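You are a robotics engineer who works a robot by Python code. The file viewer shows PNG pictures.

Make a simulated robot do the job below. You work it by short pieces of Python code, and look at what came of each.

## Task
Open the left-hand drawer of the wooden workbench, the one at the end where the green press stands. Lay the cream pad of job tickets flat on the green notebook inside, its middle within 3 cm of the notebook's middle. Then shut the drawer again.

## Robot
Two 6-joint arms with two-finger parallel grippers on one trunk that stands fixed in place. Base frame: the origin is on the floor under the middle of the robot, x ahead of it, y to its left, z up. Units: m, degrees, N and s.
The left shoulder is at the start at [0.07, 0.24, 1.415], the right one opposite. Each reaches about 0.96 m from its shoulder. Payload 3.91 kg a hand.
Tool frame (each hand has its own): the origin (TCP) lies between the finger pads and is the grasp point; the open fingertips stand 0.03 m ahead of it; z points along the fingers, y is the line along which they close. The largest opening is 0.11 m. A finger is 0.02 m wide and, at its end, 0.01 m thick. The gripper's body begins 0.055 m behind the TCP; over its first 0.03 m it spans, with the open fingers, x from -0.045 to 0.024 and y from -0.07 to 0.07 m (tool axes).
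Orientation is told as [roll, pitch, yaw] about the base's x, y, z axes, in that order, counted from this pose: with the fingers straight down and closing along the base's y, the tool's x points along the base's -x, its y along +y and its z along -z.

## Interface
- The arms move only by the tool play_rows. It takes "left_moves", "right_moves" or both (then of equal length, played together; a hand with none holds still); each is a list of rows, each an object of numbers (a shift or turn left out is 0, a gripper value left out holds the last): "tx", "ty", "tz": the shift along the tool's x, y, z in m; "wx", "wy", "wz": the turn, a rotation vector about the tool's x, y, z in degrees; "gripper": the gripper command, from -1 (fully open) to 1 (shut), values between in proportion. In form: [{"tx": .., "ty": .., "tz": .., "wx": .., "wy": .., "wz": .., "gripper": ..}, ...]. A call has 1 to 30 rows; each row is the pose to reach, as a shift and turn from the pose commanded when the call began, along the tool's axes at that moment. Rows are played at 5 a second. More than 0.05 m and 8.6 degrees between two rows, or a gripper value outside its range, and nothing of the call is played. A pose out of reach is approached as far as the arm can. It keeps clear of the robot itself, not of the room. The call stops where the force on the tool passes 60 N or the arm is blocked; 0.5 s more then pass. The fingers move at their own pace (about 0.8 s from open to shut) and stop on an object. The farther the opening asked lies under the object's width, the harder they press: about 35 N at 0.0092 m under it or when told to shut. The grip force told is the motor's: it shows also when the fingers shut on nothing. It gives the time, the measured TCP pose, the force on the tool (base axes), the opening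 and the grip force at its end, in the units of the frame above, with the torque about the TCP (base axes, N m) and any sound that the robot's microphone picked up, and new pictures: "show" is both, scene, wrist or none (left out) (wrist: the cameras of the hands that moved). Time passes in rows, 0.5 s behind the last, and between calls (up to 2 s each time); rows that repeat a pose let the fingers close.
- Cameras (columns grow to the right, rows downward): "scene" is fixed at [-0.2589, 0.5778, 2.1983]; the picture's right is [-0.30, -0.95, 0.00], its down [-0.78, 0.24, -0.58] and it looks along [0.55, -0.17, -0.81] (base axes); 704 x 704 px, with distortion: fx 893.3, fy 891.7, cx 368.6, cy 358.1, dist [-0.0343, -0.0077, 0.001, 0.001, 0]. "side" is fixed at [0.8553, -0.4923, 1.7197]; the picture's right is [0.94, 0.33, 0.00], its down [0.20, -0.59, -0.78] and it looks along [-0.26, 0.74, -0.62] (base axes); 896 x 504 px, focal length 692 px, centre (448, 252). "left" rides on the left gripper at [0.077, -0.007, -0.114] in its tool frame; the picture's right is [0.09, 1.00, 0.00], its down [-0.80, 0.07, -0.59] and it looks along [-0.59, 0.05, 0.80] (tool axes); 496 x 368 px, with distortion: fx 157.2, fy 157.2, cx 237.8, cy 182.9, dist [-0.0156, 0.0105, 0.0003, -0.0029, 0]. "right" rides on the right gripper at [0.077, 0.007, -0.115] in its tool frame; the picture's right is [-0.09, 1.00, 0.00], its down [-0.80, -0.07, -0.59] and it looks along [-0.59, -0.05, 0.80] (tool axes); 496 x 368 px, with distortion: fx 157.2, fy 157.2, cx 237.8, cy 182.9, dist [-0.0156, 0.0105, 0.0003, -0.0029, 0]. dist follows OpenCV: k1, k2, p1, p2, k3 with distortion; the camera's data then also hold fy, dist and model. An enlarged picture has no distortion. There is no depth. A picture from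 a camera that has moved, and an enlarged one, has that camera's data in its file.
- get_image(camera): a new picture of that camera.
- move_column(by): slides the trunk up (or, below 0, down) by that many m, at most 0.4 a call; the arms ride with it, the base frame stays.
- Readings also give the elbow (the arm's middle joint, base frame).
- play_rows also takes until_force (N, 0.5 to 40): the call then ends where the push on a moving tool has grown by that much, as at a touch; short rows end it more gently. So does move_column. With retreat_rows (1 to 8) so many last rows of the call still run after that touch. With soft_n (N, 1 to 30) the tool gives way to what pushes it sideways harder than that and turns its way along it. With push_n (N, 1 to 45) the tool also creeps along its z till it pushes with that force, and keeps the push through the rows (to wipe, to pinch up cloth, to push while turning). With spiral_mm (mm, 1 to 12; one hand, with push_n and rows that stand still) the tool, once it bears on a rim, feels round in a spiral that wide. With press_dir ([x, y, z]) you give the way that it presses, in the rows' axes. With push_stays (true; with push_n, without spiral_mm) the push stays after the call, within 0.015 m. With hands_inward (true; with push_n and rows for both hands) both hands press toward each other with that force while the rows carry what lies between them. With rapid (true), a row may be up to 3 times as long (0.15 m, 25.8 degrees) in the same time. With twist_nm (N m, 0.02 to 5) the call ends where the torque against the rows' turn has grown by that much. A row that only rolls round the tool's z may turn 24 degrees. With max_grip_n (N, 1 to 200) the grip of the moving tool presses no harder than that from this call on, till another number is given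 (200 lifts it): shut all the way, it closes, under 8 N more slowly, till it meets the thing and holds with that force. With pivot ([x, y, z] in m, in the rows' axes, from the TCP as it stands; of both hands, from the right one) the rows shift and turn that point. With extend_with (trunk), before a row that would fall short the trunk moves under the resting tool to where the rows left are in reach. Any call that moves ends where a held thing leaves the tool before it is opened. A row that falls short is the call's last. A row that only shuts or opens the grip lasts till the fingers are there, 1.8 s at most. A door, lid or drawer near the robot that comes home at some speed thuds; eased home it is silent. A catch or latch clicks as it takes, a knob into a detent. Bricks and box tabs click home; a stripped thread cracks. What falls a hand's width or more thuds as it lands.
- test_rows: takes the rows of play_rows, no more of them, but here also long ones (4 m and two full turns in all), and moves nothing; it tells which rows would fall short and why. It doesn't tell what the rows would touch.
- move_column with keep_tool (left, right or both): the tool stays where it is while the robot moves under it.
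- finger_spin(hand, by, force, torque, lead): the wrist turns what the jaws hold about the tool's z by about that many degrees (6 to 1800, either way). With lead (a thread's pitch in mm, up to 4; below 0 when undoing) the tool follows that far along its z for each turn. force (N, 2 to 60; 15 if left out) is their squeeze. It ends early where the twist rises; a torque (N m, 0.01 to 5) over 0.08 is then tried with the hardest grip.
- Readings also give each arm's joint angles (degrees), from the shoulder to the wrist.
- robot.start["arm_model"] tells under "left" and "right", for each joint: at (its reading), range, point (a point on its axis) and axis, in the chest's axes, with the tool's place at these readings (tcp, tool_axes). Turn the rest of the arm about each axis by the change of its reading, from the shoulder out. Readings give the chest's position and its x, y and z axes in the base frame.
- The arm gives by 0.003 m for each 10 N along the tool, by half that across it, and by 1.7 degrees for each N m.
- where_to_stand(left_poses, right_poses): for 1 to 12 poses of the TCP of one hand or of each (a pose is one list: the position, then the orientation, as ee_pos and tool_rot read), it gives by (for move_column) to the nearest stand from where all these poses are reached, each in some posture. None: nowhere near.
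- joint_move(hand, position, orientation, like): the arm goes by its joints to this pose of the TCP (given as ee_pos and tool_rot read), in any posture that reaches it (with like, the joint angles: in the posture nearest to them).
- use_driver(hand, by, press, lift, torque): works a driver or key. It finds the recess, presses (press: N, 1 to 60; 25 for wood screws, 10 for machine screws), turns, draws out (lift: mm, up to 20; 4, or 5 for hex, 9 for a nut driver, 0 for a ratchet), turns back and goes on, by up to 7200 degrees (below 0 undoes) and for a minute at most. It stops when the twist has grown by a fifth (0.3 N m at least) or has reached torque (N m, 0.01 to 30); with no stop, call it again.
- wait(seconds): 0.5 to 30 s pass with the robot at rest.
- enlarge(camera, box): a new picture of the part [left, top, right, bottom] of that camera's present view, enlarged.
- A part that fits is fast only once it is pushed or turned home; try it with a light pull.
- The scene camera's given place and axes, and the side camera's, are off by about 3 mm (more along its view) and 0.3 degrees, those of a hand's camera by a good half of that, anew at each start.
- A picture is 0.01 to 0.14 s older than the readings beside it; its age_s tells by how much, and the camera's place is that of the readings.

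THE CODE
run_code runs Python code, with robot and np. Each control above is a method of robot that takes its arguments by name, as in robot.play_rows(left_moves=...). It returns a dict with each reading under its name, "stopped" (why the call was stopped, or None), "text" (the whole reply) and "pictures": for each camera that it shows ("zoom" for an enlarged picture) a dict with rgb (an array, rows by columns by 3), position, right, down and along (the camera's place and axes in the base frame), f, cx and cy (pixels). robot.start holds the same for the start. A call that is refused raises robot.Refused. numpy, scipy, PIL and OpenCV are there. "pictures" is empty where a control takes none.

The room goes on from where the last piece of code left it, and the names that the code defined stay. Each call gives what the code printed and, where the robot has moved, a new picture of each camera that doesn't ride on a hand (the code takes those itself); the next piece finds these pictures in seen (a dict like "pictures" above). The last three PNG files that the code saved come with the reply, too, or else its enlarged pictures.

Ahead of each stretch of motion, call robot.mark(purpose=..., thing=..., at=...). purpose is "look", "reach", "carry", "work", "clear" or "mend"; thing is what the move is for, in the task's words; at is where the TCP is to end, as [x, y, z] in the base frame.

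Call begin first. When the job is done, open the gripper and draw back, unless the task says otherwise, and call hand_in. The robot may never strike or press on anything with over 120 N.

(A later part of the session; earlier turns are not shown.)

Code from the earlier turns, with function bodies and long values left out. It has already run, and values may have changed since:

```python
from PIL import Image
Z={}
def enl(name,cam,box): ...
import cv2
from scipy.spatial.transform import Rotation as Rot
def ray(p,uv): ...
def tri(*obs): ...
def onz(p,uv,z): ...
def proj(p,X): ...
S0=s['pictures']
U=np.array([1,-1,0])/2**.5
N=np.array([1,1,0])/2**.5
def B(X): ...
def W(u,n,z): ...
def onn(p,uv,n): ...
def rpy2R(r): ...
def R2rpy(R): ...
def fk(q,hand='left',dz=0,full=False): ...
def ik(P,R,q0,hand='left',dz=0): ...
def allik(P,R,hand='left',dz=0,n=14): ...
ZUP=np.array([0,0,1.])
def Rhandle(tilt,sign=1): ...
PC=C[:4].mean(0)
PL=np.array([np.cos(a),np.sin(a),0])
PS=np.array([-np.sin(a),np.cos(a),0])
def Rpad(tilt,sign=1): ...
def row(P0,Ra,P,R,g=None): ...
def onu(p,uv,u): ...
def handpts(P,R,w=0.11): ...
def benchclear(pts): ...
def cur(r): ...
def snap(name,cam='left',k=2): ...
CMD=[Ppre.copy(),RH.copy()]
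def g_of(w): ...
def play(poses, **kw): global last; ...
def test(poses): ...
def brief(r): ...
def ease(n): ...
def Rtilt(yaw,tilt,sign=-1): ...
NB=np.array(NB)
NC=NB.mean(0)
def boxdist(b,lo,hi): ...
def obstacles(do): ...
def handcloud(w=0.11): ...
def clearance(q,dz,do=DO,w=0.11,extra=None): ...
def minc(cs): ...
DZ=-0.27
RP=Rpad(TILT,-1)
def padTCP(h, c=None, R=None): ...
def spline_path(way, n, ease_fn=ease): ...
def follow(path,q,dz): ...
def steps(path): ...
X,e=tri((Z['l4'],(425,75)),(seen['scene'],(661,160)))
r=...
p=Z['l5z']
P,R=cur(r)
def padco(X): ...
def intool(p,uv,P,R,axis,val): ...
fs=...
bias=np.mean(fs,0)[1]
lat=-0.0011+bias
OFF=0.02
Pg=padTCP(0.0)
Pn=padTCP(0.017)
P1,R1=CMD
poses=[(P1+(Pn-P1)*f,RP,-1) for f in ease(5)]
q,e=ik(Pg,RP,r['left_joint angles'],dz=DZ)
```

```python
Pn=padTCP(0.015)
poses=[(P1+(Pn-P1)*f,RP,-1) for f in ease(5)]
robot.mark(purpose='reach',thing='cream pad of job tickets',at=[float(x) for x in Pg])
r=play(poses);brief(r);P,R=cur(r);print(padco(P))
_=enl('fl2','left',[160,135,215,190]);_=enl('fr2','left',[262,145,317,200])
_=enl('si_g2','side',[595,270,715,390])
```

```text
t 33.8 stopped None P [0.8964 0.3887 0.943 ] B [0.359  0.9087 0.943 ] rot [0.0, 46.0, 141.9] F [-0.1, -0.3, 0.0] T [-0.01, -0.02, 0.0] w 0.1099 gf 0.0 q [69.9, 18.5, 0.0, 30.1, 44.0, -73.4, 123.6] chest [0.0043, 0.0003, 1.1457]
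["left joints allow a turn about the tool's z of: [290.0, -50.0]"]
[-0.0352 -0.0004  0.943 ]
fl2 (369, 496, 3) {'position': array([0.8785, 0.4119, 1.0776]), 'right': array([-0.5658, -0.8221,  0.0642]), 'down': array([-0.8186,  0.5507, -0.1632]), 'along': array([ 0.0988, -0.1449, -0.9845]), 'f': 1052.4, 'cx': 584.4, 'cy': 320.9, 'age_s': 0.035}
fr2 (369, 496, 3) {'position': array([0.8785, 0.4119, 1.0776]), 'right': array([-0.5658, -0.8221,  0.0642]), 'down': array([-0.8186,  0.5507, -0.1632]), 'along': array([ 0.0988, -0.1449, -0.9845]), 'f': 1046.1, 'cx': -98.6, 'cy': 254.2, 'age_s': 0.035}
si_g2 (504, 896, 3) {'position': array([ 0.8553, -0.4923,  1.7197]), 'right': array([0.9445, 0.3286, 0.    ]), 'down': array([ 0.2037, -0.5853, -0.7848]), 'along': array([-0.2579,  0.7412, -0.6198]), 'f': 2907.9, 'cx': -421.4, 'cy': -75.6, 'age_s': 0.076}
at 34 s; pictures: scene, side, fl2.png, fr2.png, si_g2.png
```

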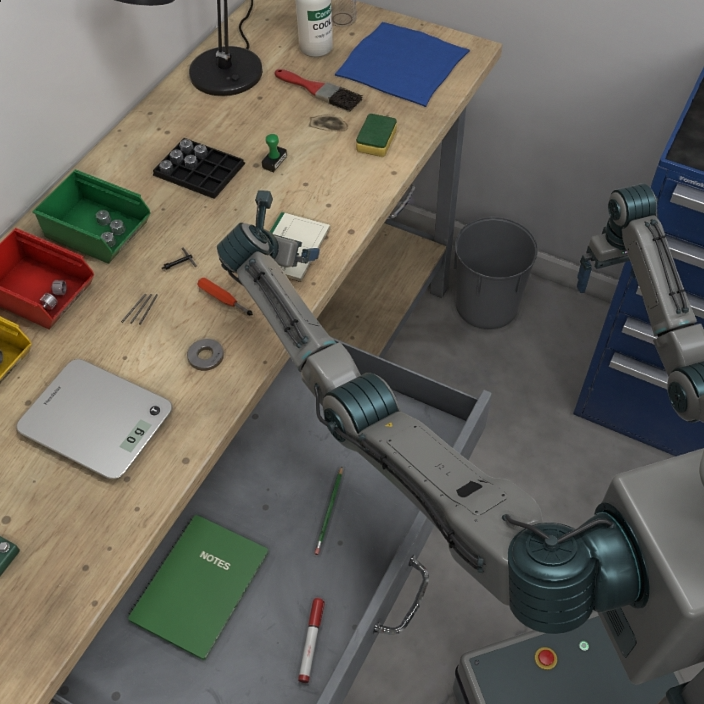

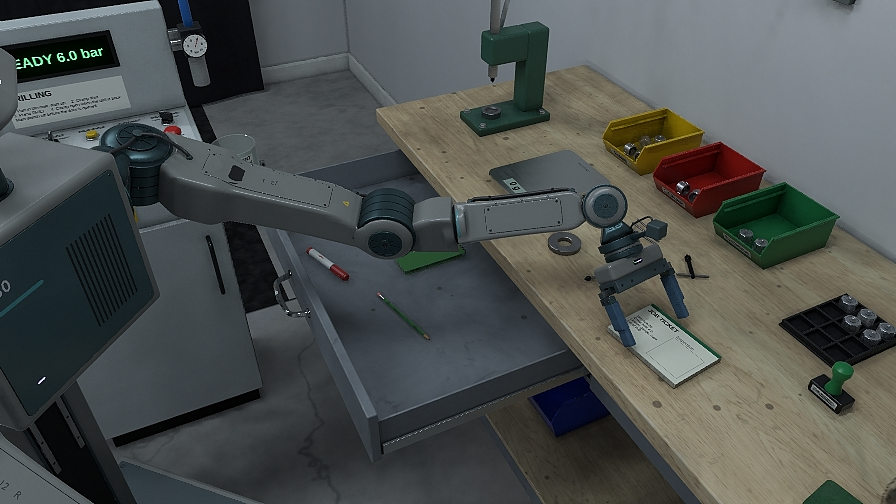

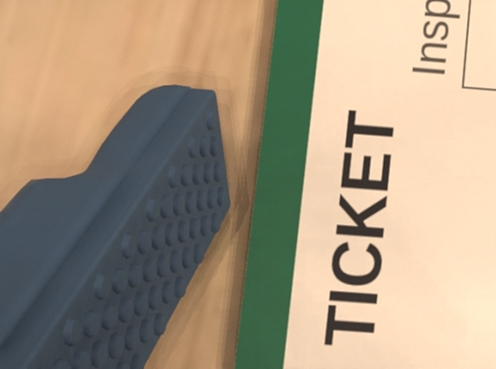

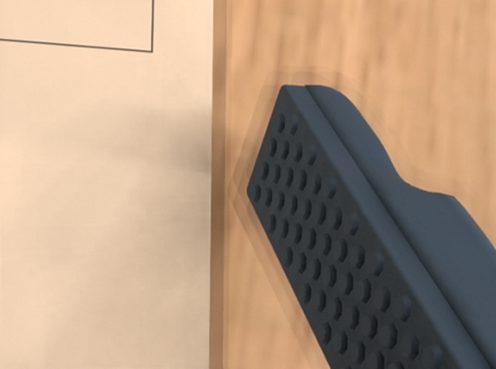

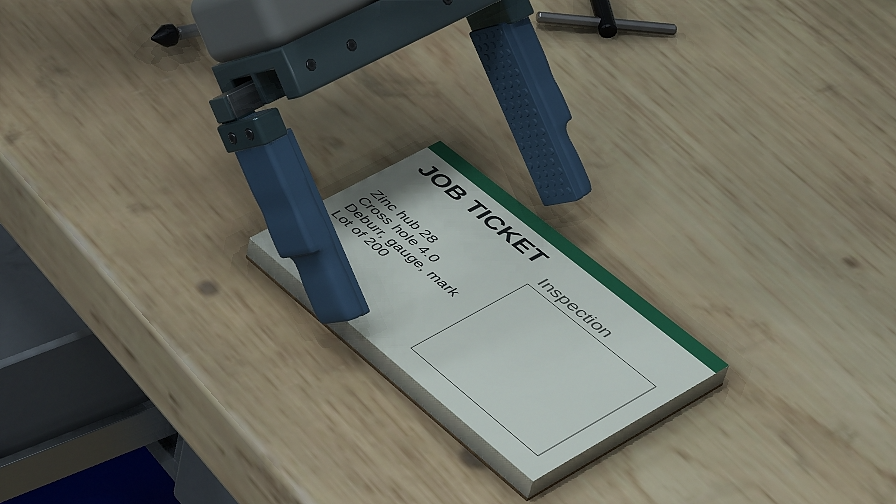

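```python
el=padco(onz(Z['fl2'],(253,207),0.9105));er=padco(onz(Z['fr2'],(211.5,190),0.9105))
fl_=padco(P+R@fs[0]);fr_=padco(P+R@fs[2])
print(el,er,fl_,fr_)
gl=fl_[1]-el[1];gr=er[1]-fr_[1];print('gaps',gl,gr)
shift=(gr-gl)/2
P1=CMD[0].copy();Pt=P1+PS*shift
poses=[(Pt-ZUP*d,RP,-1) for d in (0.002,0.005,0.008,0.011,0.013,0.015,0.0165,0.018,0.0195,0.021,0.0225)]
r=play(poses,until_force=3);brief(r);P,R=cur(r);print(padco(P))
_=enl('fl3','left',[160,135,215,190]);_=enl('fr3','left',[262,145,317,200])
_=enl('si_g3','side',[595,270,715,390])
```

```text
[-0.0205  0.0522  0.9105] [-0.0207 -0.0534  0.9105] [-0.0238  0.0534  0.9181] [-0.0232 -0.0564  0.9174]
gaps 0.0012186505091362973 0.0029630257070098268
t 36.1 stopped stopped in row 9 (left hand): the force on the tool changed by as much as was asked; the commanded pose now lies on the row's line, as far along as the tool got P [0.8984 0.389  0.9269] B [0.3602 0.9103 0.9269] rot [0.1, 46.1, 142.0] F [0.0, -0.6, 0.3] T [0.04, 0.02, -0.03] w 0.1099 gf 0.0 q [69.7, 18.4, 0.0, 28.1, 44.5, -71.8, 122.0] chest [0.0041, 0.0002, 1.1457]
["left joints allow a turn about the tool's z of: [290.0, -50.0]", "stopped in row 9 (left hand): the force on the tool changed by as much as was asked; the commanded pose now lies on the row's line, as far along as the tool got"]
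[-0.0339  0.001   0.9269]
fl3 (369, 496, 3) {'position': array([0.878 , 0.4136, 1.0637]), 'right': array([-0.5661, -0.8218,  0.0651]), 'down': array([-0.8184,  0.5509, -0.1633]), 'along': array([ 0.0984, -0.1458, -0.9845]), 'f': 1052.4, 'cx': 584.4, 'cy': 320.9, 'age_s': 0.031}
fr3 (369, 496, 3) {'position': array([0.878 , 0.4136, 1.0637]), 'right': array([-0.5661, -0.8218,  0.0651]), 'down': array([-0.8184,  0.5509, -0.1633]), 'along': array([ 0.0984, -0.1458, -0.9845]), 'f': 1046.1, 'cx': -98.6, 'cy': 254.2, 'age_s': 0.031}
si_g3 (504, 896, 3) {'position': array([ 0.8553, -0.4923,  1.7197]), 'right': array([0.9445, 0.3286, 0.    ]), 'down': array([ 0.2037, -0.5853, -0.7848]), 'along': array([-0.2579,  0.7412, -0.6198]), 'f': 2907.9, 'cx': -421.4, 'cy': -75.6, 'age_s': 0.072}
at 36 s; pictures: scene, side, fl3.png, fr3.png, si_g3.png
```

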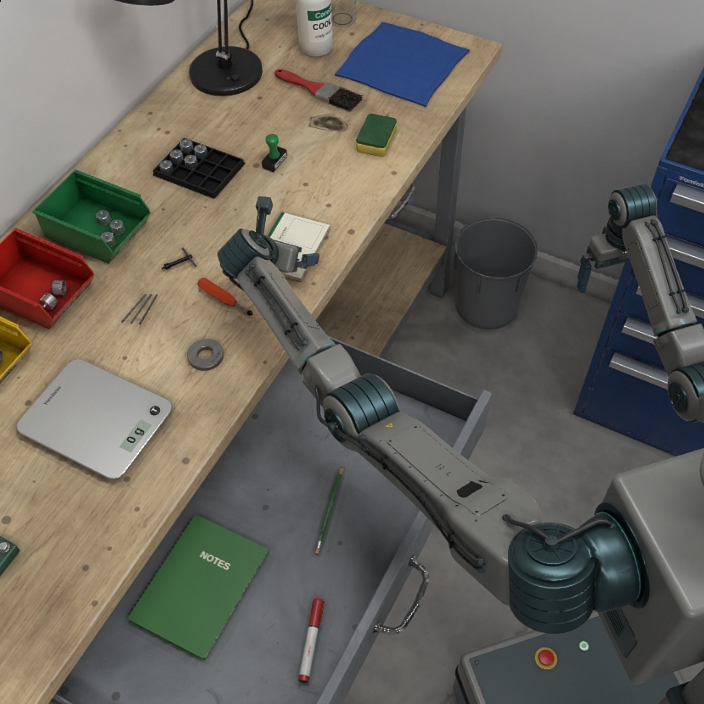

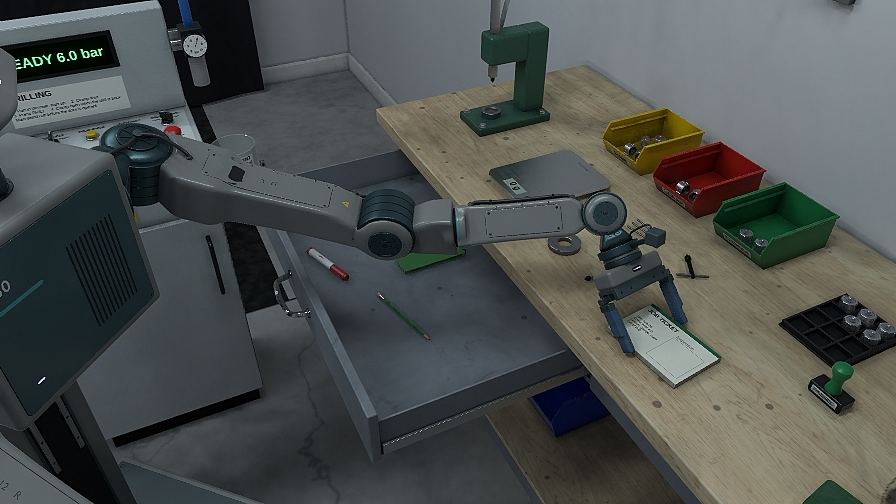

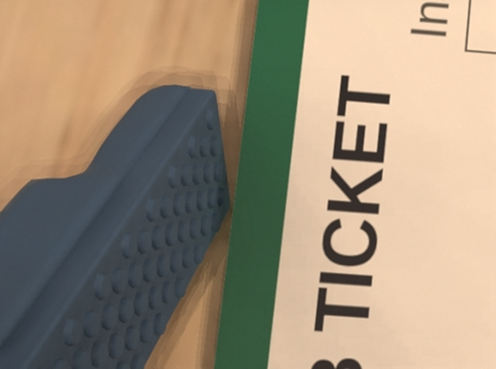

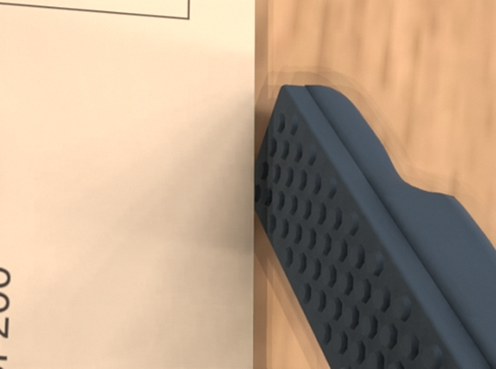

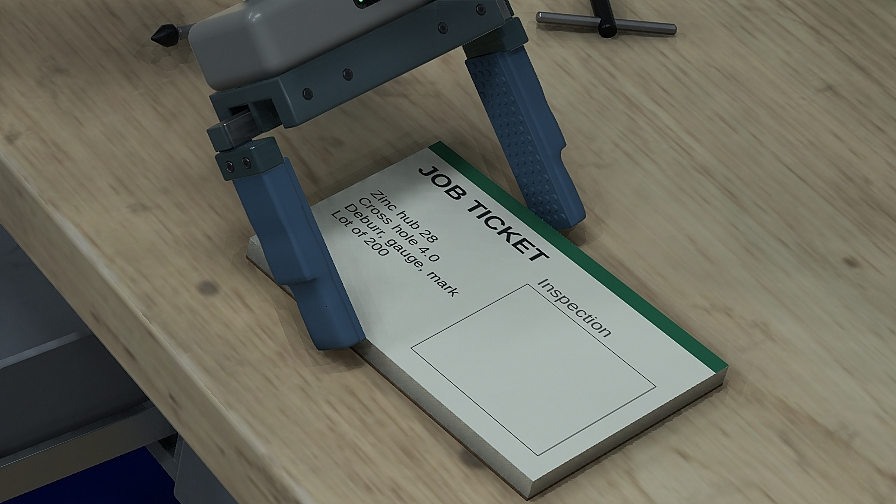

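```python
r=play([(CMD[0],CMD[1],1.0)]);brief(r);PG,RG=cur(r)
_=enl('si_g4','side',[595,270,715,390]);p=enl('l6z','left',[130,60,350,220])
padpts=np.array([PC+PL*a+PS*b-ZUP*c for a in np.linspace(-0.074,0.074,5) for b in(-0.0525,0.0525) for c in (0,0.0105)])
PADT=(padpts-PG)@RG
qg=np.array(r['left_joint angles'])
def place_pose(yaw,dn=0,du=0,h=0):
    R=Rot.from_euler('z',yaw+38,degrees=True).as_matrix()@RG
    c=NC+N*dn+U*du;c[2]=NC[2]+0.00525+h
    return c-R@PADT.mean(0),R
for yaw in (-38,-33,-28):
  for dz in (0,-0.05,-0.1):
    P,R=place_pose(yaw,-0.004)
    q,e=ik(P,R,[-28,61,0,58,140,-50,70],dz=dz)
    print(yaw,dz,B(P),np.round(q).astype(int),round(e,3),{k:round(float(v),3) for k,v in clearance(q,dz).items()})
```

```text
t 37.3 stopped None P [0.8984 0.3889 0.9271] B [0.3603 0.9103 0.9271] rot [0.0, 46.0, 141.8] F [-0.3, -1.0, 3.4] T [-0.02, -0.02, 0.02] w 0.1044 gf 35.0 q [69.8, 18.4, 0.0, 27.7, 44.5, -71.7, 121.9] chest [0.0038, -0.0001, 1.1457]
["left joints allow a turn about the tool's z of: [290.0, -50.0]"]
si_g4 (504, 896, 3) {'position': array([ 0.8553, -0.4923,  1.7197]), 'right': array([0.9445, 0.3286, 0.    ]), 'down': array([ 0.2037, -0.5853, -0.7848]), 'along': array([-0.2579,  0.7412, -0.6198]), 'f': 2907.9, 'cx': -421.4, 'cy': -75.6, 'age_s': 0.072}
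l6z (369, 496, 3) {'position': array([0.8781, 0.4134, 1.0639]), 'right': array([-0.5659, -0.822 ,  0.0648]), 'down': array([-0.8186,  0.5507, -0.163 ]), 'along': array([ 0.0983, -0.1453, -0.9845]), 'f': 352.1, 'cx': 241.2, 'cy': 281.4, 'age_s': 0.031}
-38 0 [-0.2598  0.7345  0.785 ] [ -1  48   0  28 120 -68  59] 0.0 {'slab': 0.005, 'front': 0.156, 'handle': 0.236, 'lwall': 0.065, 'rwall': 0.486, 'floor': 0.01, 'machine': 0.208}
-38 -0.05 [-0.2598  0.7345  0.785 ] [-14  54   0  46 128 -61  68] 0.0 {'slab': 0.005, 'front': 0.146, 'handle': 0.236, 'lwall': 0.065, 'rwall': 0.486, 'floor': 0.01, 'machine': 0.147}
-38 -0.1 [-0.2598  0.7345  0.785 ] [-25  62   0  57 138 -56  71] 0.0 {'slab': 0.005, 'front': 0.149, 'handle': 0.236, 'lwall': 0.065, 'rwall': 0.486, 'floor': 0.01, 'machine': 0.113}
-33 0 [-0.2594  0.7316  0.785 ] [ -7  48   0  35 124 -61  64] 0.0 {'slab': 0.012, 'front': 0.147, 'handle': 0.232, 'lwall': 0.067, 'rwall': 0.48, 'floor': 0.01, 'machine': 0.183}
-33 -0.05 [-0.2594  0.7316  0.785 ] [-18  55   0  50 132 -55  71] 0.0 {'slab': 0.012, 'front': 0.142, 'handle': 0.232, 'lwall': 0.067, 'rwall': 0.48, 'floor': 0.01, 'machine': 0.132}
-33 -0.1 [-0.2594  0.7316  0.785 ] [-29  63   0  61 143 -49  72] 0.0 {'slab': 0.012, 'front': 0.147, 'handle': 0.232, 'lwall': 0.067, 'rwall': 0.48, 'floor': 0.01, 'machine': 0.102}
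-28 0 [-0.2587  0.7287  0.785 ] [-12  49   0  41 128 -55  68] 0.0 {'slab': 0.02, 'front': 0.139, 'handle': 0.229, 'lwall': 0.069, 'rwall': 0.475, 'floor': 0.01, 'machine': 0.164}
-28 -0.05 [-0.2587  0.7287  0.785 ] [-22  55   0  54 136 -49  73] 0.0 {'slab': 0.02, 'front': 0.137, 'handle': 0.229, 'lwall': 0.069, 'rwall': 0.475, 'floor': 0.01, 'machine': 0.118}
-28 -0.1 [-0.2587  0.7287  0.785 ] [-33  64   0  65 148 -43  73] 0.0 {'slab': 0.02, 'front': 0.143, 'handle': 0.229, 'lwall': 0.069, 'rwall': 0.475, 'floor': 0.01, 'machine': 0.094}
at 37 s; pictures: scene, side, si_g4.png, l6z.png
```

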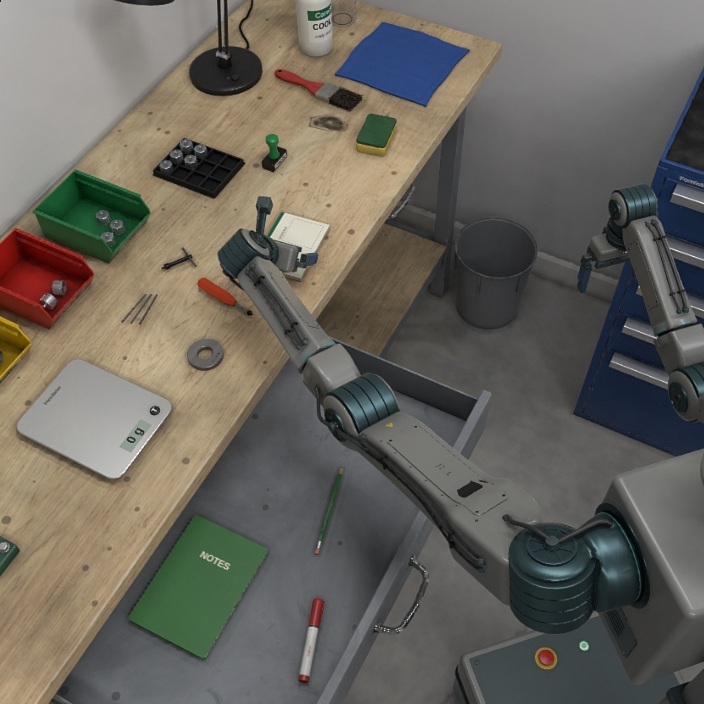

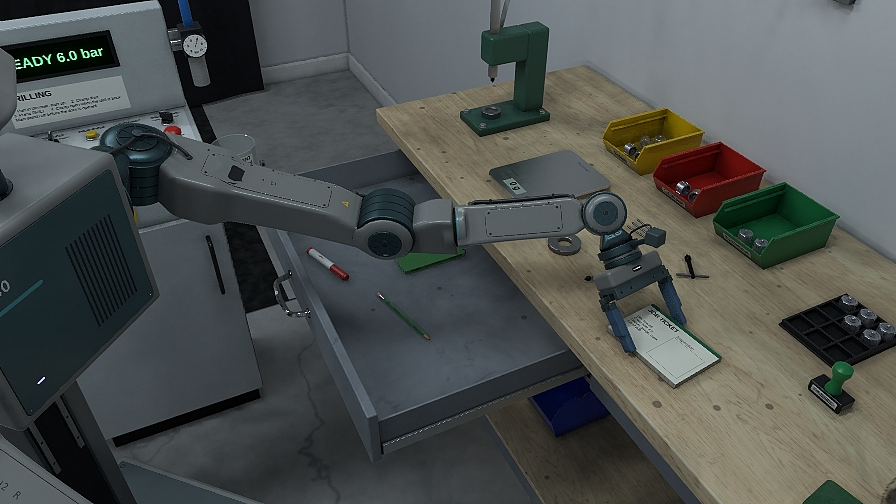

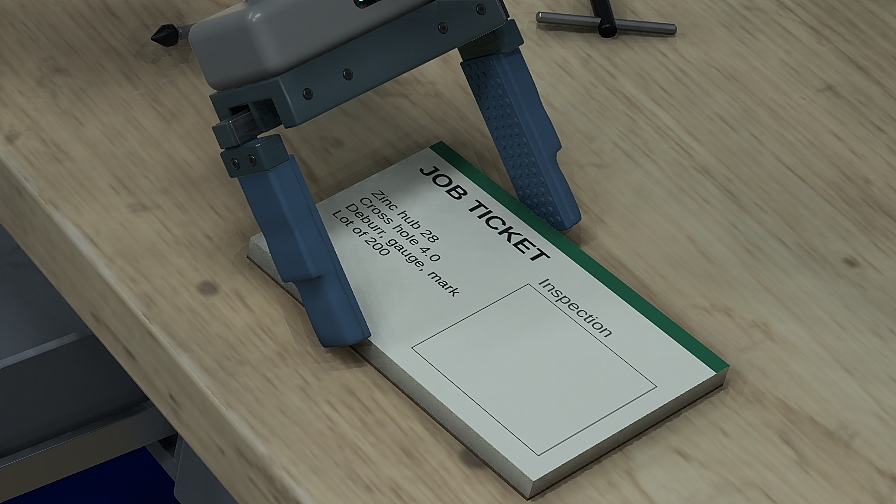

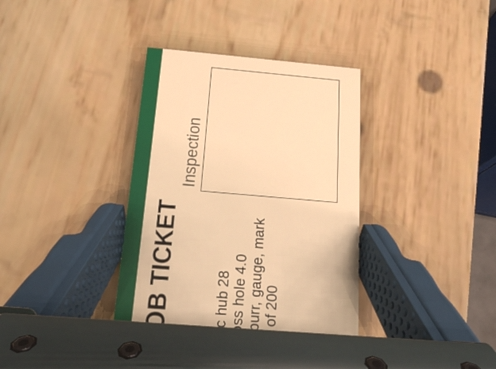

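```python
UP=0.24;DZ2=DZ+UP
YAW=-27
Pp,Rp_=place_pose(YAW,-0.004)
def Ryaw(y): return Rot.from_euler('z',y+38,degrees=True).as_matrix()@RG
def carry_way(P0_,R0_):
    b=B(Pp)
    return [(P0_,R0_),(W(0.12,0.76,1.06),Ryaw(-34)),(W(-0.10,0.665,0.93),Ryaw(-29)),(W(-0.22,0.665,0.845),Rp_),(W(b[0]+0.006,b[1]-0.022,0.808),Rp_),(Pp+ZUP*0.012,Rp_)]
path=spline_path(carry_way(PG+ZUP*UP,RG),26)
qs=follow(path,qg,DZ2)
for (P,R),q in zip(path,qs): print(B(P),np.round(q).astype(int),{k:round(float(v),3) for k,v in clearance(q,DZ2,extra=PADT).items() if k not in('handle','rwall')})
```

```text
ik miss [-0.148   0.6551  0.8994] 0.027 [-49.  75.   0.  94. 164. -17.  71.]
  ik miss [-0.1781  0.6523  0.8798] 0.029 [-49.  72.   0.  89. 164. -21.  68.]
[0.3466 0.9004 1.162 ] [ 66  19   0  34  45 -74 124] {'slab': 0.234, 'front': 0.334, 'lwall': 0.585, 'floor': 0.39, 'machine': 0.4}
[0.3303 0.8888 1.1558] [ 60  20   0  43  47 -76 127] {'slab': 0.228, 'front': 0.302, 'lwall': 0.559, 'floor': 0.383, 'machine': 0.4}
[0.3115 0.8759 1.1483] [ 55  22   0  51  48 -78 130] {'slab': 0.22, 'front': 0.274, 'lwall': 0.526, 'floor': 0.369, 'machine': 0.4}
[0.2905 0.8617 1.1397] [ 50  24   0  59  50 -79 133] {'slab': 0.212, 'front': 0.249, 'lwall': 0.492, 'floor': 0.345, 'machine': 0.4}
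[0.2674 0.8467 1.13  ] [ 45  26   0  66  52 -80 136] {'slab': 0.202, 'front': 0.226, 'lwall': 0.457, 'floor': 0.324, 'machine': 0.4}
[0.2426 0.831  1.1191] [ 40  28   0  72  55 -80 138] {'slab': 0.191, 'front': 0.207, 'lwall': 0.421, 'floor': 0.306, 'machine': 0.4}
[0.2162 0.8149 1.1071] [ 35  31   0  78  58 -78 141] {'slab': 0.179, 'front': 0.191, 'lwall': 0.384, 'floor': 0.292, 'machine': 0.4}
[0.1884 0.7984 1.094 ] [ 29  35   0  83  61 -76 143] {'slab': 0.166, 'front': 0.181, 'lwall': 0.348, 'floor': 0.284, 'machine': 0.378}
[0.1597 0.7819 1.08  ] [ 23  39   0  88  65 -73 144] {'slab': 0.152, 'front': 0.176, 'lwall': 0.316, 'floor': 0.282, 'machine': 0.343}
[0.1301 0.7655 1.0652] [ 16  43   0  92  69 -68 146] {'slab': 0.137, 'front': 0.18, 'lwall': 0.29, 'floor': 0.287, 'machine': 0.297}
[0.0998 0.7491 1.0494] [  9  48   0  95  73 -62 147] {'slab': 0.121, 'front': 0.193, 'lwall': 0.275, 'floor': 0.274, 'machine': 0.251}
[0.0685 0.7326 1.0326] [  1  53   0  98  77 -55 147] {'slab': 0.105, 'front': 0.216, 'lwall': 0.275, 'floor': 0.258, 'machine': 0.205}
[0.0366 0.7165 1.0148] [ -8  59   0 100  82 -46 146] {'slab': 0.088, 'front': 0.237, 'lwall': 0.294, 'floor': 0.24, 'machine': 0.166}
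[0.0046 0.7015 0.9963] [-18  65   0 102  88 -36 144] {'slab': 0.072, 'front': 0.214, 'lwall': 0.328, 'floor': 0.221, 'machine': 0.138}
[-0.027   0.6881  0.9772] [-28  71   0 102  97 -26 138] {'slab': 0.059, 'front': 0.192, 'lwall': 0.347, 'floor': 0.202, 'machine': 0.124}
[-0.0578  0.6768  0.9579] [-37  76   0 101 114 -17 124] {'slab': 0.052, 'front': 0.173, 'lwall': 0.33, 'floor': 0.183, 'machine': 0.122}
[-0.0874  0.668   0.9385] [-44  78   0 100 141 -13  97] {'slab': 0.05, 'front': 0.157, 'lwall': 0.298, 'floor': 0.164, 'machine': 0.122}
[-0.1164  0.6613  0.9192] [-48  78   0  97 163 -13  75] {'slab': 0.054, 'front': 0.144, 'lwall': 0.264, 'floor': 0.144, 'machine': 0.116}
[-0.148   0.6551  0.8994] [-49  75   0  94 164 -17  71] {'slab': 0.06, 'front': 0.132, 'lwall': 0.229, 'floor': 0.122, 'machine': 0.101}
[-0.1781  0.6523  0.8798] [-49  72   0  89 164 -21  68] {'slab': 0.062, 'front': 0.124, 'lwall': 0.195, 'floor': 0.102, 'machine': 0.087}
[-0.2031  0.6554  0.8613] [-48  68   0  85 164 -24  65] {'slab': 0.06, 'front': 0.12, 'lwall': 0.164, 'floor': 0.086, 'machine': 0.074}
[-0.2206  0.6656  0.8443] [-43  64   0  79 155 -29  69] {'slab': 0.058, 'front': 0.126, 'lwall': 0.14, 'floor': 0.069, 'machine': 0.071}
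[-0.2343  0.6811  0.8284] [-37  61   0  72 148 -35  72] {'slab': 0.05, 'front': 0.137, 'lwall': 0.119, 'floor': 0.053, 'machine': 0.077}
[-0.2466  0.6973  0.8146] [-32  58   0  65 143 -40  73] {'slab': 0.039, 'front': 0.146, 'lwall': 0.1, 'floor': 0.04, 'machine': 0.089}
[-0.2553  0.7123  0.8043] [-27  56   0  59 139 -44  73] {'slab': 0.028, 'front': 0.144, 'lwall': 0.087, 'floor': 0.029, 'machine': 0.104}
[-0.2586  0.7281  0.797 ] [-21  54   0  53 135 -48  73] {'slab': 0.018, 'front': 0.145, 'lwall': 0.079, 'floor': 0.022, 'machine': 0.122}
at 37 s; pictures: none, as the robot has not moved
```

```python
UP=0.25;DZ2=DZ+UP
YAW=-28
Pp,Rp_=place_pose(YAW,-0.005)
def carry_way(P0_,R0_):
    b=B(Pp)
    return [(P0_,R0_),(W(0.17,0.76,1.05),Ryaw(-43)),(W(-0.02,0.672,0.91),Ryaw(-46)),(W(-0.16,0.678,0.835),Ryaw(-40)),(W(b[0]+0.02,b[1]-0.015,0.806),Ryaw(-31)),(Pp+ZUP*0.012,Rp_)]
path=spline_path(carry_way(PG+ZUP*UP,RG),26)
qs=follow(path,qg,DZ2)
for (P,R),q in zip(path,qs): print(B(P),np.round(q).astype(int),{k:round(float(v),3) for k,v in clearance(q,DZ2,extra=PADT).items() if k not in('handle','rwall')})
```

```text
[0.3488 0.8992 1.1699] [ 66  19   0  33  45 -73 123] {'slab': 0.242, 'front': 0.345, 'lwall': 0.594, 'floor': 0.398, 'machine': 0.4}
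[0.335  0.8864 1.1612] [ 61  20   0  42  47 -76 126] {'slab': 0.233, 'front': 0.314, 'lwall': 0.569, 'floor': 0.388, 'machine': 0.4}
[0.3189 0.8722 1.151 ] [ 56  21   0  49  49 -78 128] {'slab': 0.223, 'front': 0.285, 'lwall': 0.538, 'floor': 0.377, 'machine': 0.4}
[0.3008 0.8568 1.1393] [ 51  23   0  56  51 -79 130] {'slab': 0.211, 'front': 0.259, 'lwall': 0.505, 'floor': 0.356, 'machine': 0.4}
[0.2808 0.8406 1.1263] [ 46  24   0  63  53 -80 131] {'slab': 0.198, 'front': 0.236, 'lwall': 0.472, 'floor': 0.334, 'machine': 0.4}
[0.2592 0.8238 1.112 ] [ 41  26   0  68  56 -80 132] {'slab': 0.184, 'front': 0.215, 'lwall': 0.439, 'floor': 0.315, 'machine': 0.4}
[0.2361 0.8066 1.0965] [ 36  29   0  73  59 -80 133] {'slab': 0.168, 'front': 0.197, 'lwall': 0.404, 'floor': 0.299, 'machine': 0.4}
[0.2118 0.7891 1.0798] [ 31  31   0  78  62 -78 134] {'slab': 0.152, 'front': 0.183, 'lwall': 0.371, 'floor': 0.287, 'machine': 0.394}
[0.1867 0.7716 1.0621] [ 25  34   0  82  65 -76 134] {'slab': 0.134, 'front': 0.173, 'lwall': 0.339, 'floor': 0.279, 'machine': 0.37}
[0.1611 0.754  1.0434] [ 19  37   0  86  69 -73 134] {'slab': 0.115, 'front': 0.168, 'lwall': 0.31, 'floor': 0.268, 'machine': 0.336}
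[0.134  0.7369 1.0231] [ 13  40   0  88  72 -69 132] {'slab': 0.095, 'front': 0.168, 'lwall': 0.286, 'floor': 0.248, 'machine': 0.297}
[0.1056 0.7209 1.0015] [  7  43   0  90  77 -65 130] {'slab': 0.074, 'front': 0.175, 'lwall': 0.269, 'floor': 0.227, 'machine': 0.258}
[0.0762 0.7063 0.9793] [  1  46   0  91  81 -61 127] {'slab': 0.057, 'front': 0.185, 'lwall': 0.26, 'floor': 0.204, 'machine': 0.223}
[0.0465 0.6935 0.957 ] [ -5  49   0  92  86 -56 123] {'slab': 0.047, 'front': 0.184, 'lwall': 0.259, 'floor': 0.182, 'machine': 0.193}
[0.0169 0.6826 0.9355] [-10  51   0  91  91 -52 118] {'slab': 0.049, 'front': 0.166, 'lwall': 0.263, 'floor': 0.16, 'machine': 0.168}
[-0.0122  0.674   0.9152] [-14  53   0  90  96 -49 112] {'slab': 0.052, 'front': 0.153, 'lwall': 0.27, 'floor': 0.14, 'machine': 0.148}
[-0.0414  0.6682  0.8964] [-18  54   0  88 102 -47 106] {'slab': 0.056, 'front': 0.143, 'lwall': 0.273, 'floor': 0.121, 'machine': 0.133}
[-0.0729  0.6663  0.8783] [-22  55   0  85 108 -45  99] {'slab': 0.058, 'front': 0.138, 'lwall': 0.255, 'floor': 0.103, 'machine': 0.121}
[-0.1045  0.6678  0.8615] [-24  56   0  81 114 -44  92] {'slab': 0.057, 'front': 0.138, 'lwall': 0.229, 'floor': 0.087, 'machine': 0.113}
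[-0.1345  0.672   0.8468] [-25  56   0  77 120 -44  87] {'slab': 0.053, 'front': 0.141, 'lwall': 0.199, 'floor': 0.072, 'machine': 0.108}
[-0.1612  0.6784  0.8344] [-26  55   0  73 124 -45  82] {'slab': 0.047, 'front': 0.145, 'lwall': 0.17, 'floor': 0.059, 'machine': 0.107}
[-0.1864  0.6866  0.8247] [-25  55   0  68 127 -46  78] {'slab': 0.041, 'front': 0.151, 'lwall': 0.145, 'floor': 0.05, 'machine': 0.108}
[-0.2099  0.6965  0.8167] [-25  55   0  64 130 -46  76] {'slab': 0.034, 'front': 0.152, 'lwall': 0.123, 'floor': 0.042, 'machine': 0.11}
[-0.23    0.7072  0.8096] [-23  54   0  59 132 -48  74] {'slab': 0.027, 'front': 0.15, 'lwall': 0.105, 'floor': 0.035, 'machine': 0.115}
[-0.2459  0.7178  0.8028] [-21  53   0  55 133 -49  73] {'slab': 0.022, 'front': 0.147, 'lwall': 0.09, 'floor': 0.028, 'machine': 0.123}
[-0.2587  0.7277  0.797 ] [-19  53   0  50 133 -51  72] {'slab': 0.017, 'front': 0.145, 'lwall': 0.078, 'floor': 0.022, 'machine': 0.131}
at 37 s; pictures: none, as the robot has not moved
```

```python
robot.mark(purpose='carry',thing='cream pad of job tickets',at=[float(x) for x in Pp])
r=robot.move_column(by=UP);last=r;brief(r)
CMD[0]=CMD[0]+ZUP*UP
p=enl('l7z','left',[130,60,350,220])
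P,R=cur(r);c=proj(S0['side'],P);print(c)
_=enl('si_g5','side',[int(c[0]-70),int(c[1]-50),int(c[0]+130),int(c[1]+100)])
```

```text
t 41.1 stopped None P [0.8984 0.39   1.1766] B [0.3595 0.911  1.1766] rot [0.2, 45.9, 142.0] F [-0.2, 0.8, -1.2] T [0.04, 0.05, -0.01] w 0.1044 gf 34.9 q [69.5, 18.5, 0.0, 28.6, 44.4, -72.2, 122.4] chest [0.007, 0.0022, 1.3932]
[]
l7z (369, 496, 3) {'position': array([0.8808, 0.4124, 1.3117]), 'right': array([-0.5662, -0.8218,  0.0638]), 'down': array([-0.8183,  0.5513, -0.1626]), 'along': array([ 0.0985, -0.1442, -0.9846]), 'f': 352.1, 'cx': 241.2, 'cy': 281.4, 'age_s': 0.045}
[681.7306 194.4525]
si_g5 (504, 896, 3) {'position': array([ 0.8553, -0.4923,  1.7197]), 'right': array([0.9445, 0.3286, 0.    ]), 'down': array([ 0.2037, -0.5853, -0.7848]), 'along': array([-0.2579,  0.7412, -0.6198]), 'f': 2326.3, 'cx': -435.7, 'cy': 362.9, 'age_s': 0.119}
at 41 s; pictures: scene, side, l7z.png, si_g5.png
```

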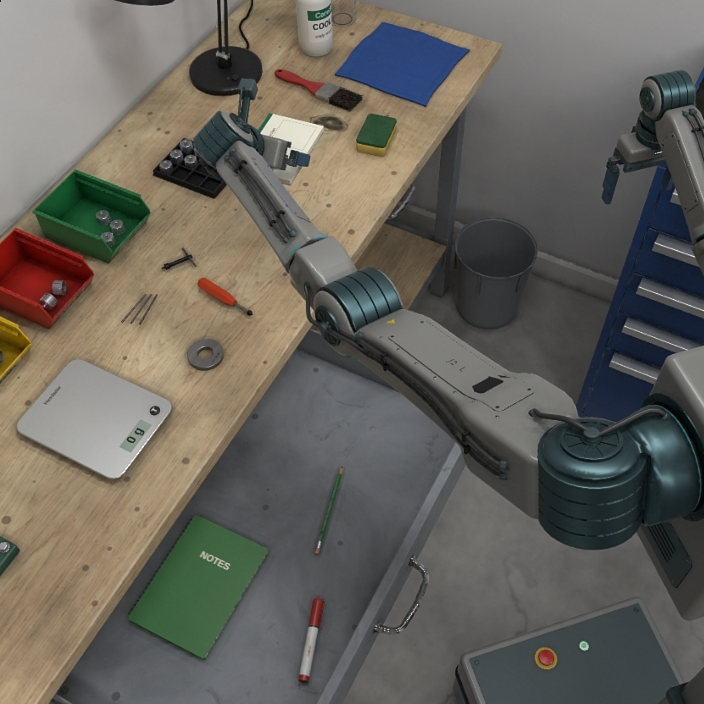

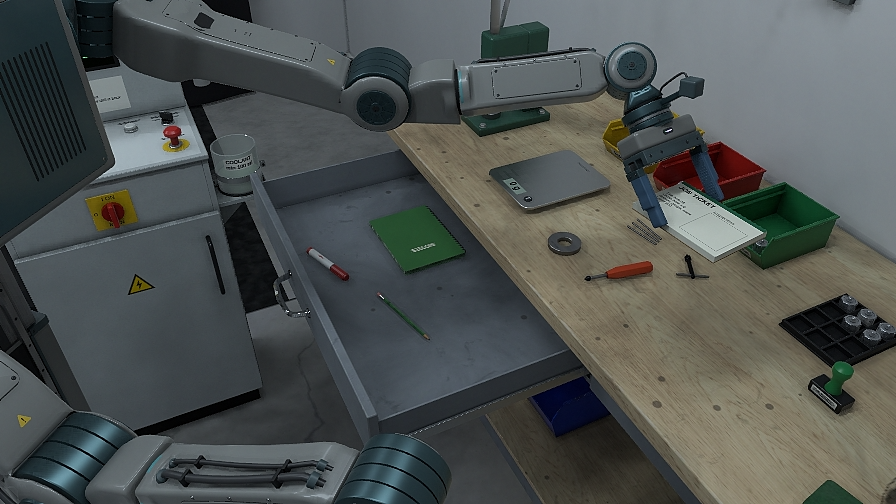

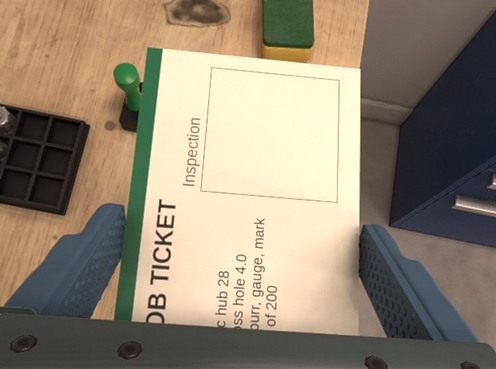

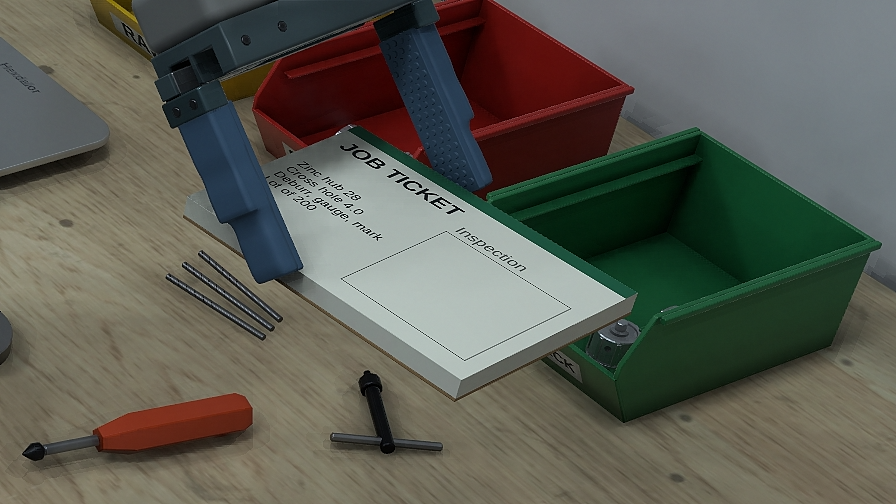

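```python
p=enl('si_hm','side',[590,30,730,240])
im=p['rgb'].copy()
for X in P+handcloud(0.1044)@R.T:
    c=proj(p,X);cv2.circle(im,(int(c[0]),int(c[1])),2,(255,60,60),-1)
Image.fromarray(im).save('si_hm.png')
path=spline_path(carry_way(CMD[0],CMD[1]),26)
poses=[(P_,R_,1.0) for P_,R_ in path]
print(steps(poses),test(poses))
```

```text
si_hm (504, 896, 3) {'position': array([ 0.8553, -0.4923,  1.7197]), 'right': array([0.9445, 0.3286, 0.    ]), 'down': array([ 0.2037, -0.5853, -0.7848]), 'along': array([-0.2579,  0.7412, -0.6198]), 'f': 1661.7, 'cx': -60.8, 'cy': 532.8, 'age_s': 0.119}
(np.float64(0.03960467877143332), np.float64(2.77025578248528)) every row is in reach
at 41 s; pictures: scene, side, si_hm.png
```

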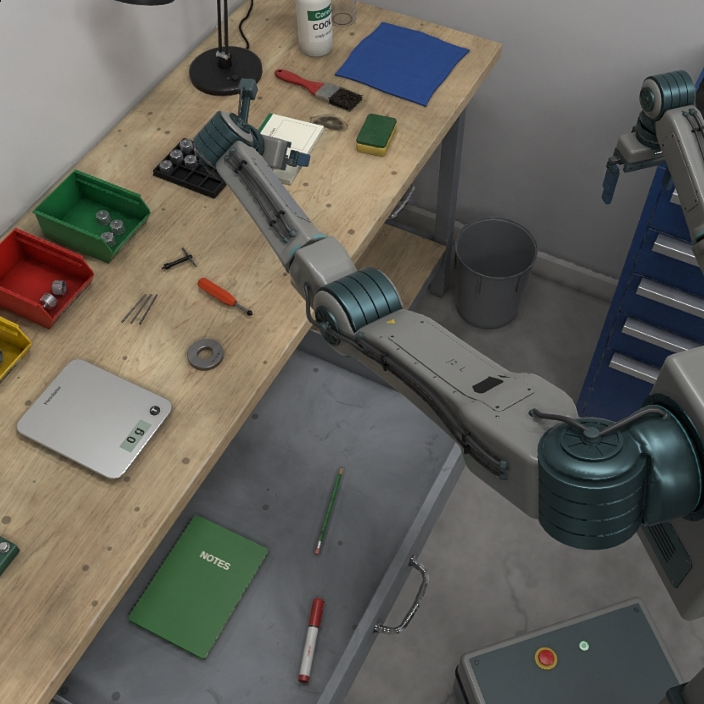

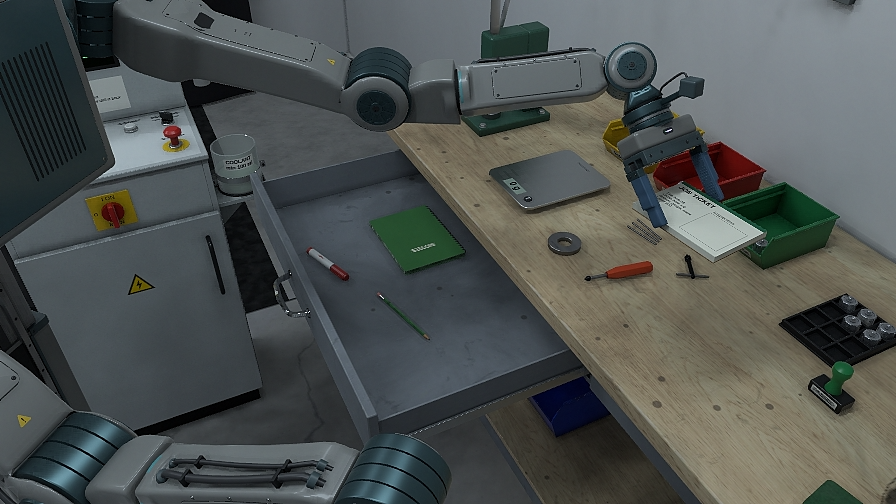

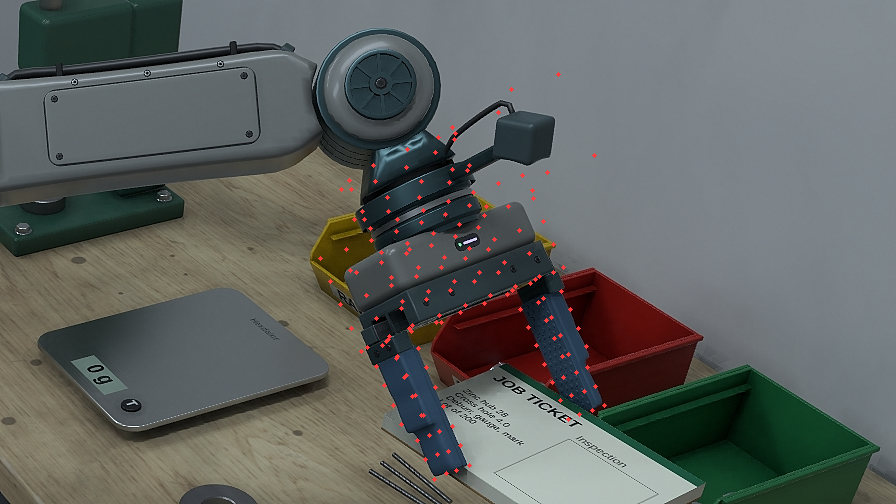

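```python
robot.mark(purpose='carry',thing='cream pad of job tickets',at=[float(x) for x in Pp])
r=play(poses);brief(r)
p=enl('l8z','left',[110,40,370,225])
_=enl('si_p','side',[340,170,510,285]);_=enl('sc_p','scene',[115,500,285,670])
```

```text
t 47.4 stopped None P [0.3296 0.6981 0.7987] B [-0.2606  0.7267  0.7987] rot [-0.2, 45.7, 151.7] F [-0.4, -0.1, -1.1] T [0.05, 0.07, -0.02] w 0.1044 gf 35.6 q [-21.2, 53.9, 0.0, 52.8, 134.5, -49.0, 72.0] chest [0.0035, 0.0034, 1.3929]
["left joints allow a turn about the tool's z of: [240.0, -100.0]"]
l8z (369, 496, 3) {'position': array([0.3097, 0.7167, 0.9351]), 'right': array([-0.4176, -0.9067,  0.0601]), 'down': array([-0.9006,  0.4042, -0.1601]), 'along': array([ 0.1209, -0.121 , -0.9853]), 'f': 298.2, 'cx': 241.9, 'cy': 280.4, 'age_s': 0.035}
si_p (504, 896, 3) {'position': array([ 0.8553, -0.4923,  1.7197]), 'right': array([0.9445, 0.3286, 0.    ]), 'down': array([ 0.2037, -0.5853, -0.7848]), 'along': array([-0.2579,  0.7412, -0.6198]), 'f': 3034.4, 'cx': 548.8, 'cy': 359.4, 'age_s': 0.076}
sc_p (704, 704, 3) {'position': array([-0.2589,  0.5778,  2.1983]), 'right': array([-0.2988, -0.9543,  0.    ]), 'down': array([-0.7771,  0.2433, -0.5804]), 'along': array([ 0.5539, -0.1734, -0.8143]), 'f': 3651.3, 'cx': 1045.5, 'cy': -581.7, 'age_s': 0.071}
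at 47 s; pictures: scene, side, l8z.png, si_p.png, sc_p.png
```

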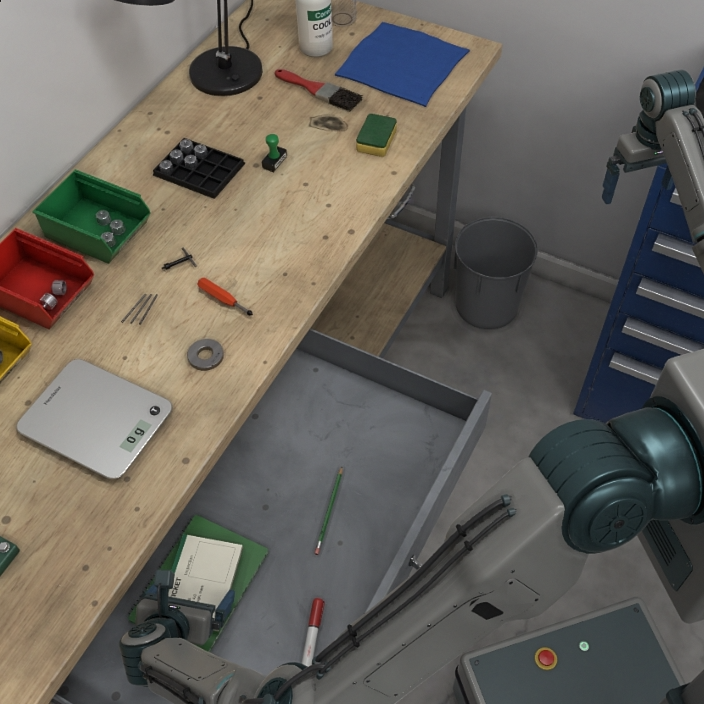

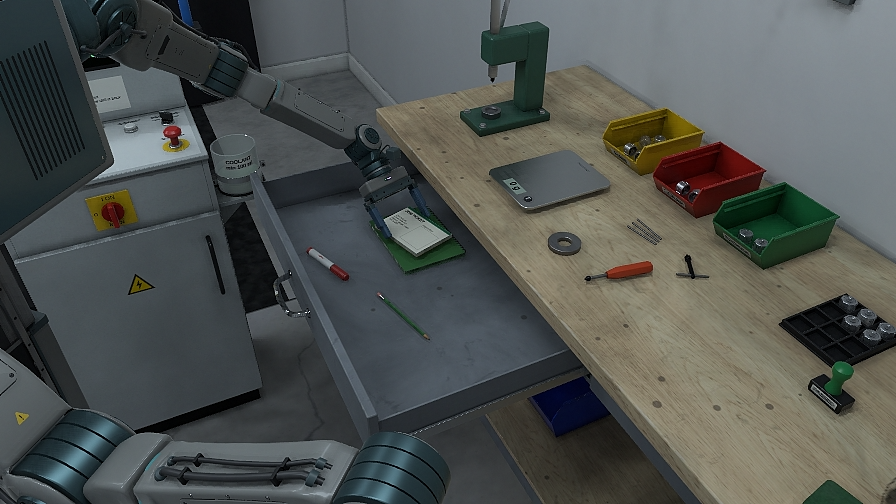

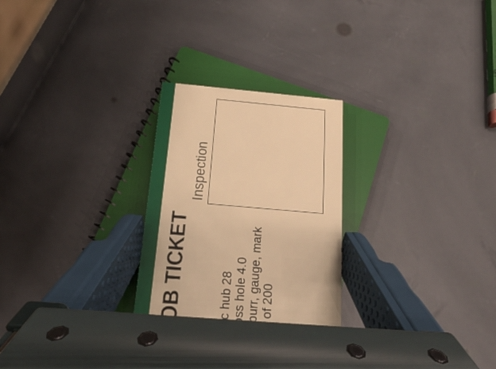

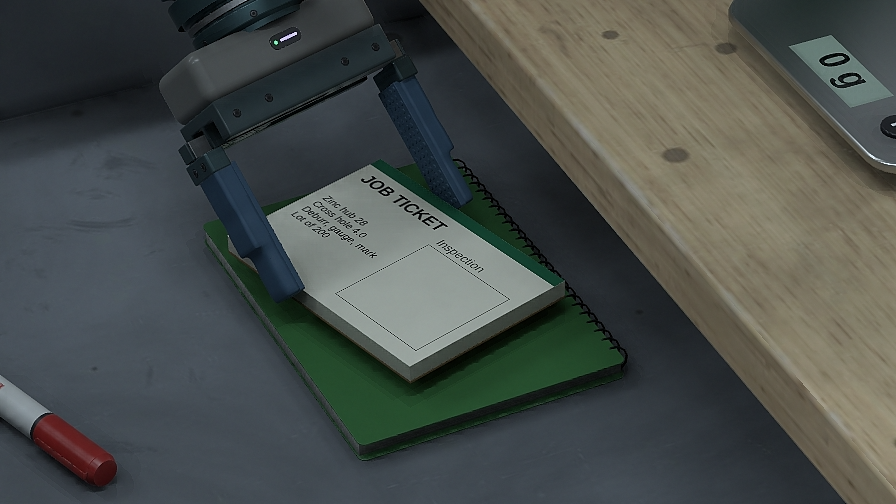

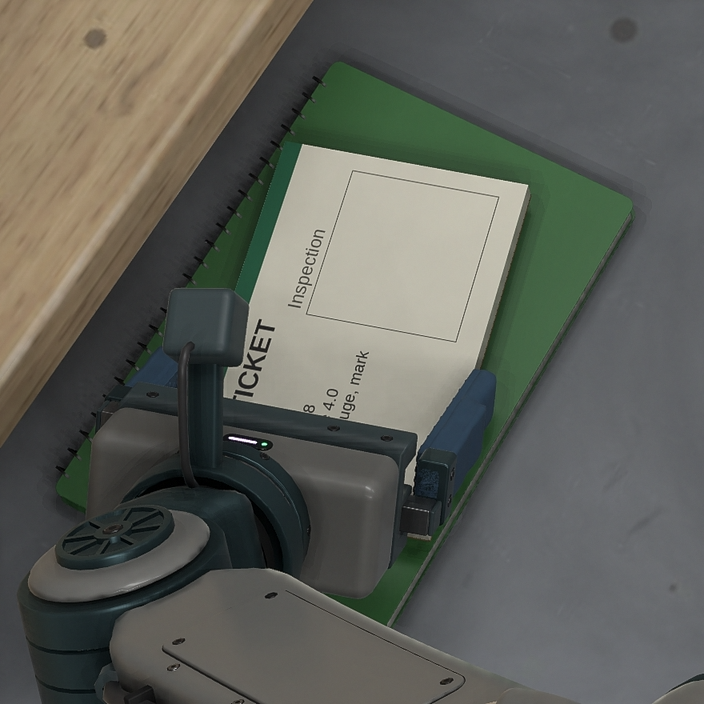

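```python
A_=tri((Z['sc_p'],(284,142)),(Z['si_p'],(565,281)));B_=tri((Z['sc_p'],(529,185)),(Z['si_p'],(410,366)))
print(B(A_[0]),A_[1],B(B_[0]),B_[1])
e=(A_[0]-B_[0]);e[2]=0;e/=np.linalg.norm(e);Ld=np.array([e[1],-e[0],0])
pc=(A_[0]+B_[0])/2-0.074*Ld;print('pad centre',B(pc),'notebook',B(NC),'yaw',np.degrees(np.arctan2(Ld[1],Ld[0])))
print('hand cam nb corners',B(onz(Z['l8z'],(183,46),0.7584)),B(onz(Z['l8z'],(391,118),0.7584)),B(NB[0]),B(NB[1]))
```

```text
[-0.1719  0.8071  0.7803] [0.0031, 0.0031] [-0.1411  0.706   0.7812] [0.0033, 0.0033]
pad centre [-0.2273  0.735   0.7807] notebook [-0.2261  0.7417  0.7584] yaw -28.043348440975507
hand cam nb corners [-0.1199  0.8192  0.7584] [-0.1155  0.6694  0.7584] [-0.123   0.8185  0.7584] [-0.1188  0.6696  0.7594]
at 47 s; pictures: none, as the robot has not moved
```

```python
P1,R1=CMD[0].copy(),CMD[1].copy()
sh=N*0.001+U*0.001
poses=[(P1+sh-ZUP*d,R1,1.0) for d in (0.003,0.006,0.008,0.010,0.0115,0.013,0.0145,0.016,0.0175)]
r=play(poses,until_force=3);brief(r)
_=enl('si_p2','side',[340,170,510,285])
```

```text
t 49.4 stopped stopped in row 7 (left hand): the force on the tool changed by as much as was asked; the commanded pose now lies on the row's line, as far along as the tool got P [0.3317 0.6989 0.7887] B [-0.2596  0.7287  0.7887] rot [0.0, 46.0, 151.6] F [0.6, 0.5, -0.6] T [-0.09, -0.04, 0.07] w 0.1044 gf 35.3 q [-18.4, 52.3, 0.0, 49.5, 132.7, -50.8, 71.1] chest [0.0035, 0.0032, 1.3929]
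["left joints allow a turn about the tool's z of: [240.0, -100.0]", "stopped in row 7 (left hand): the force on the tool changed by as much as was asked; the commanded pose now lies on the row's line, as far along as the tool got"]
si_p2 (504, 896, 3) {'position': array([ 0.8553, -0.4923,  1.7197]), 'right': array([0.9445, 0.3286, 0.    ]), 'down': array([ 0.2037, -0.5853, -0.7848]), 'along': array([-0.2579,  0.7412, -0.6198]), 'f': 3034.4, 'cx': 548.8, 'cy': 359.4, 'age_s': 0.083}
at 49 s; pictures: scene, side, si_p2.png
```

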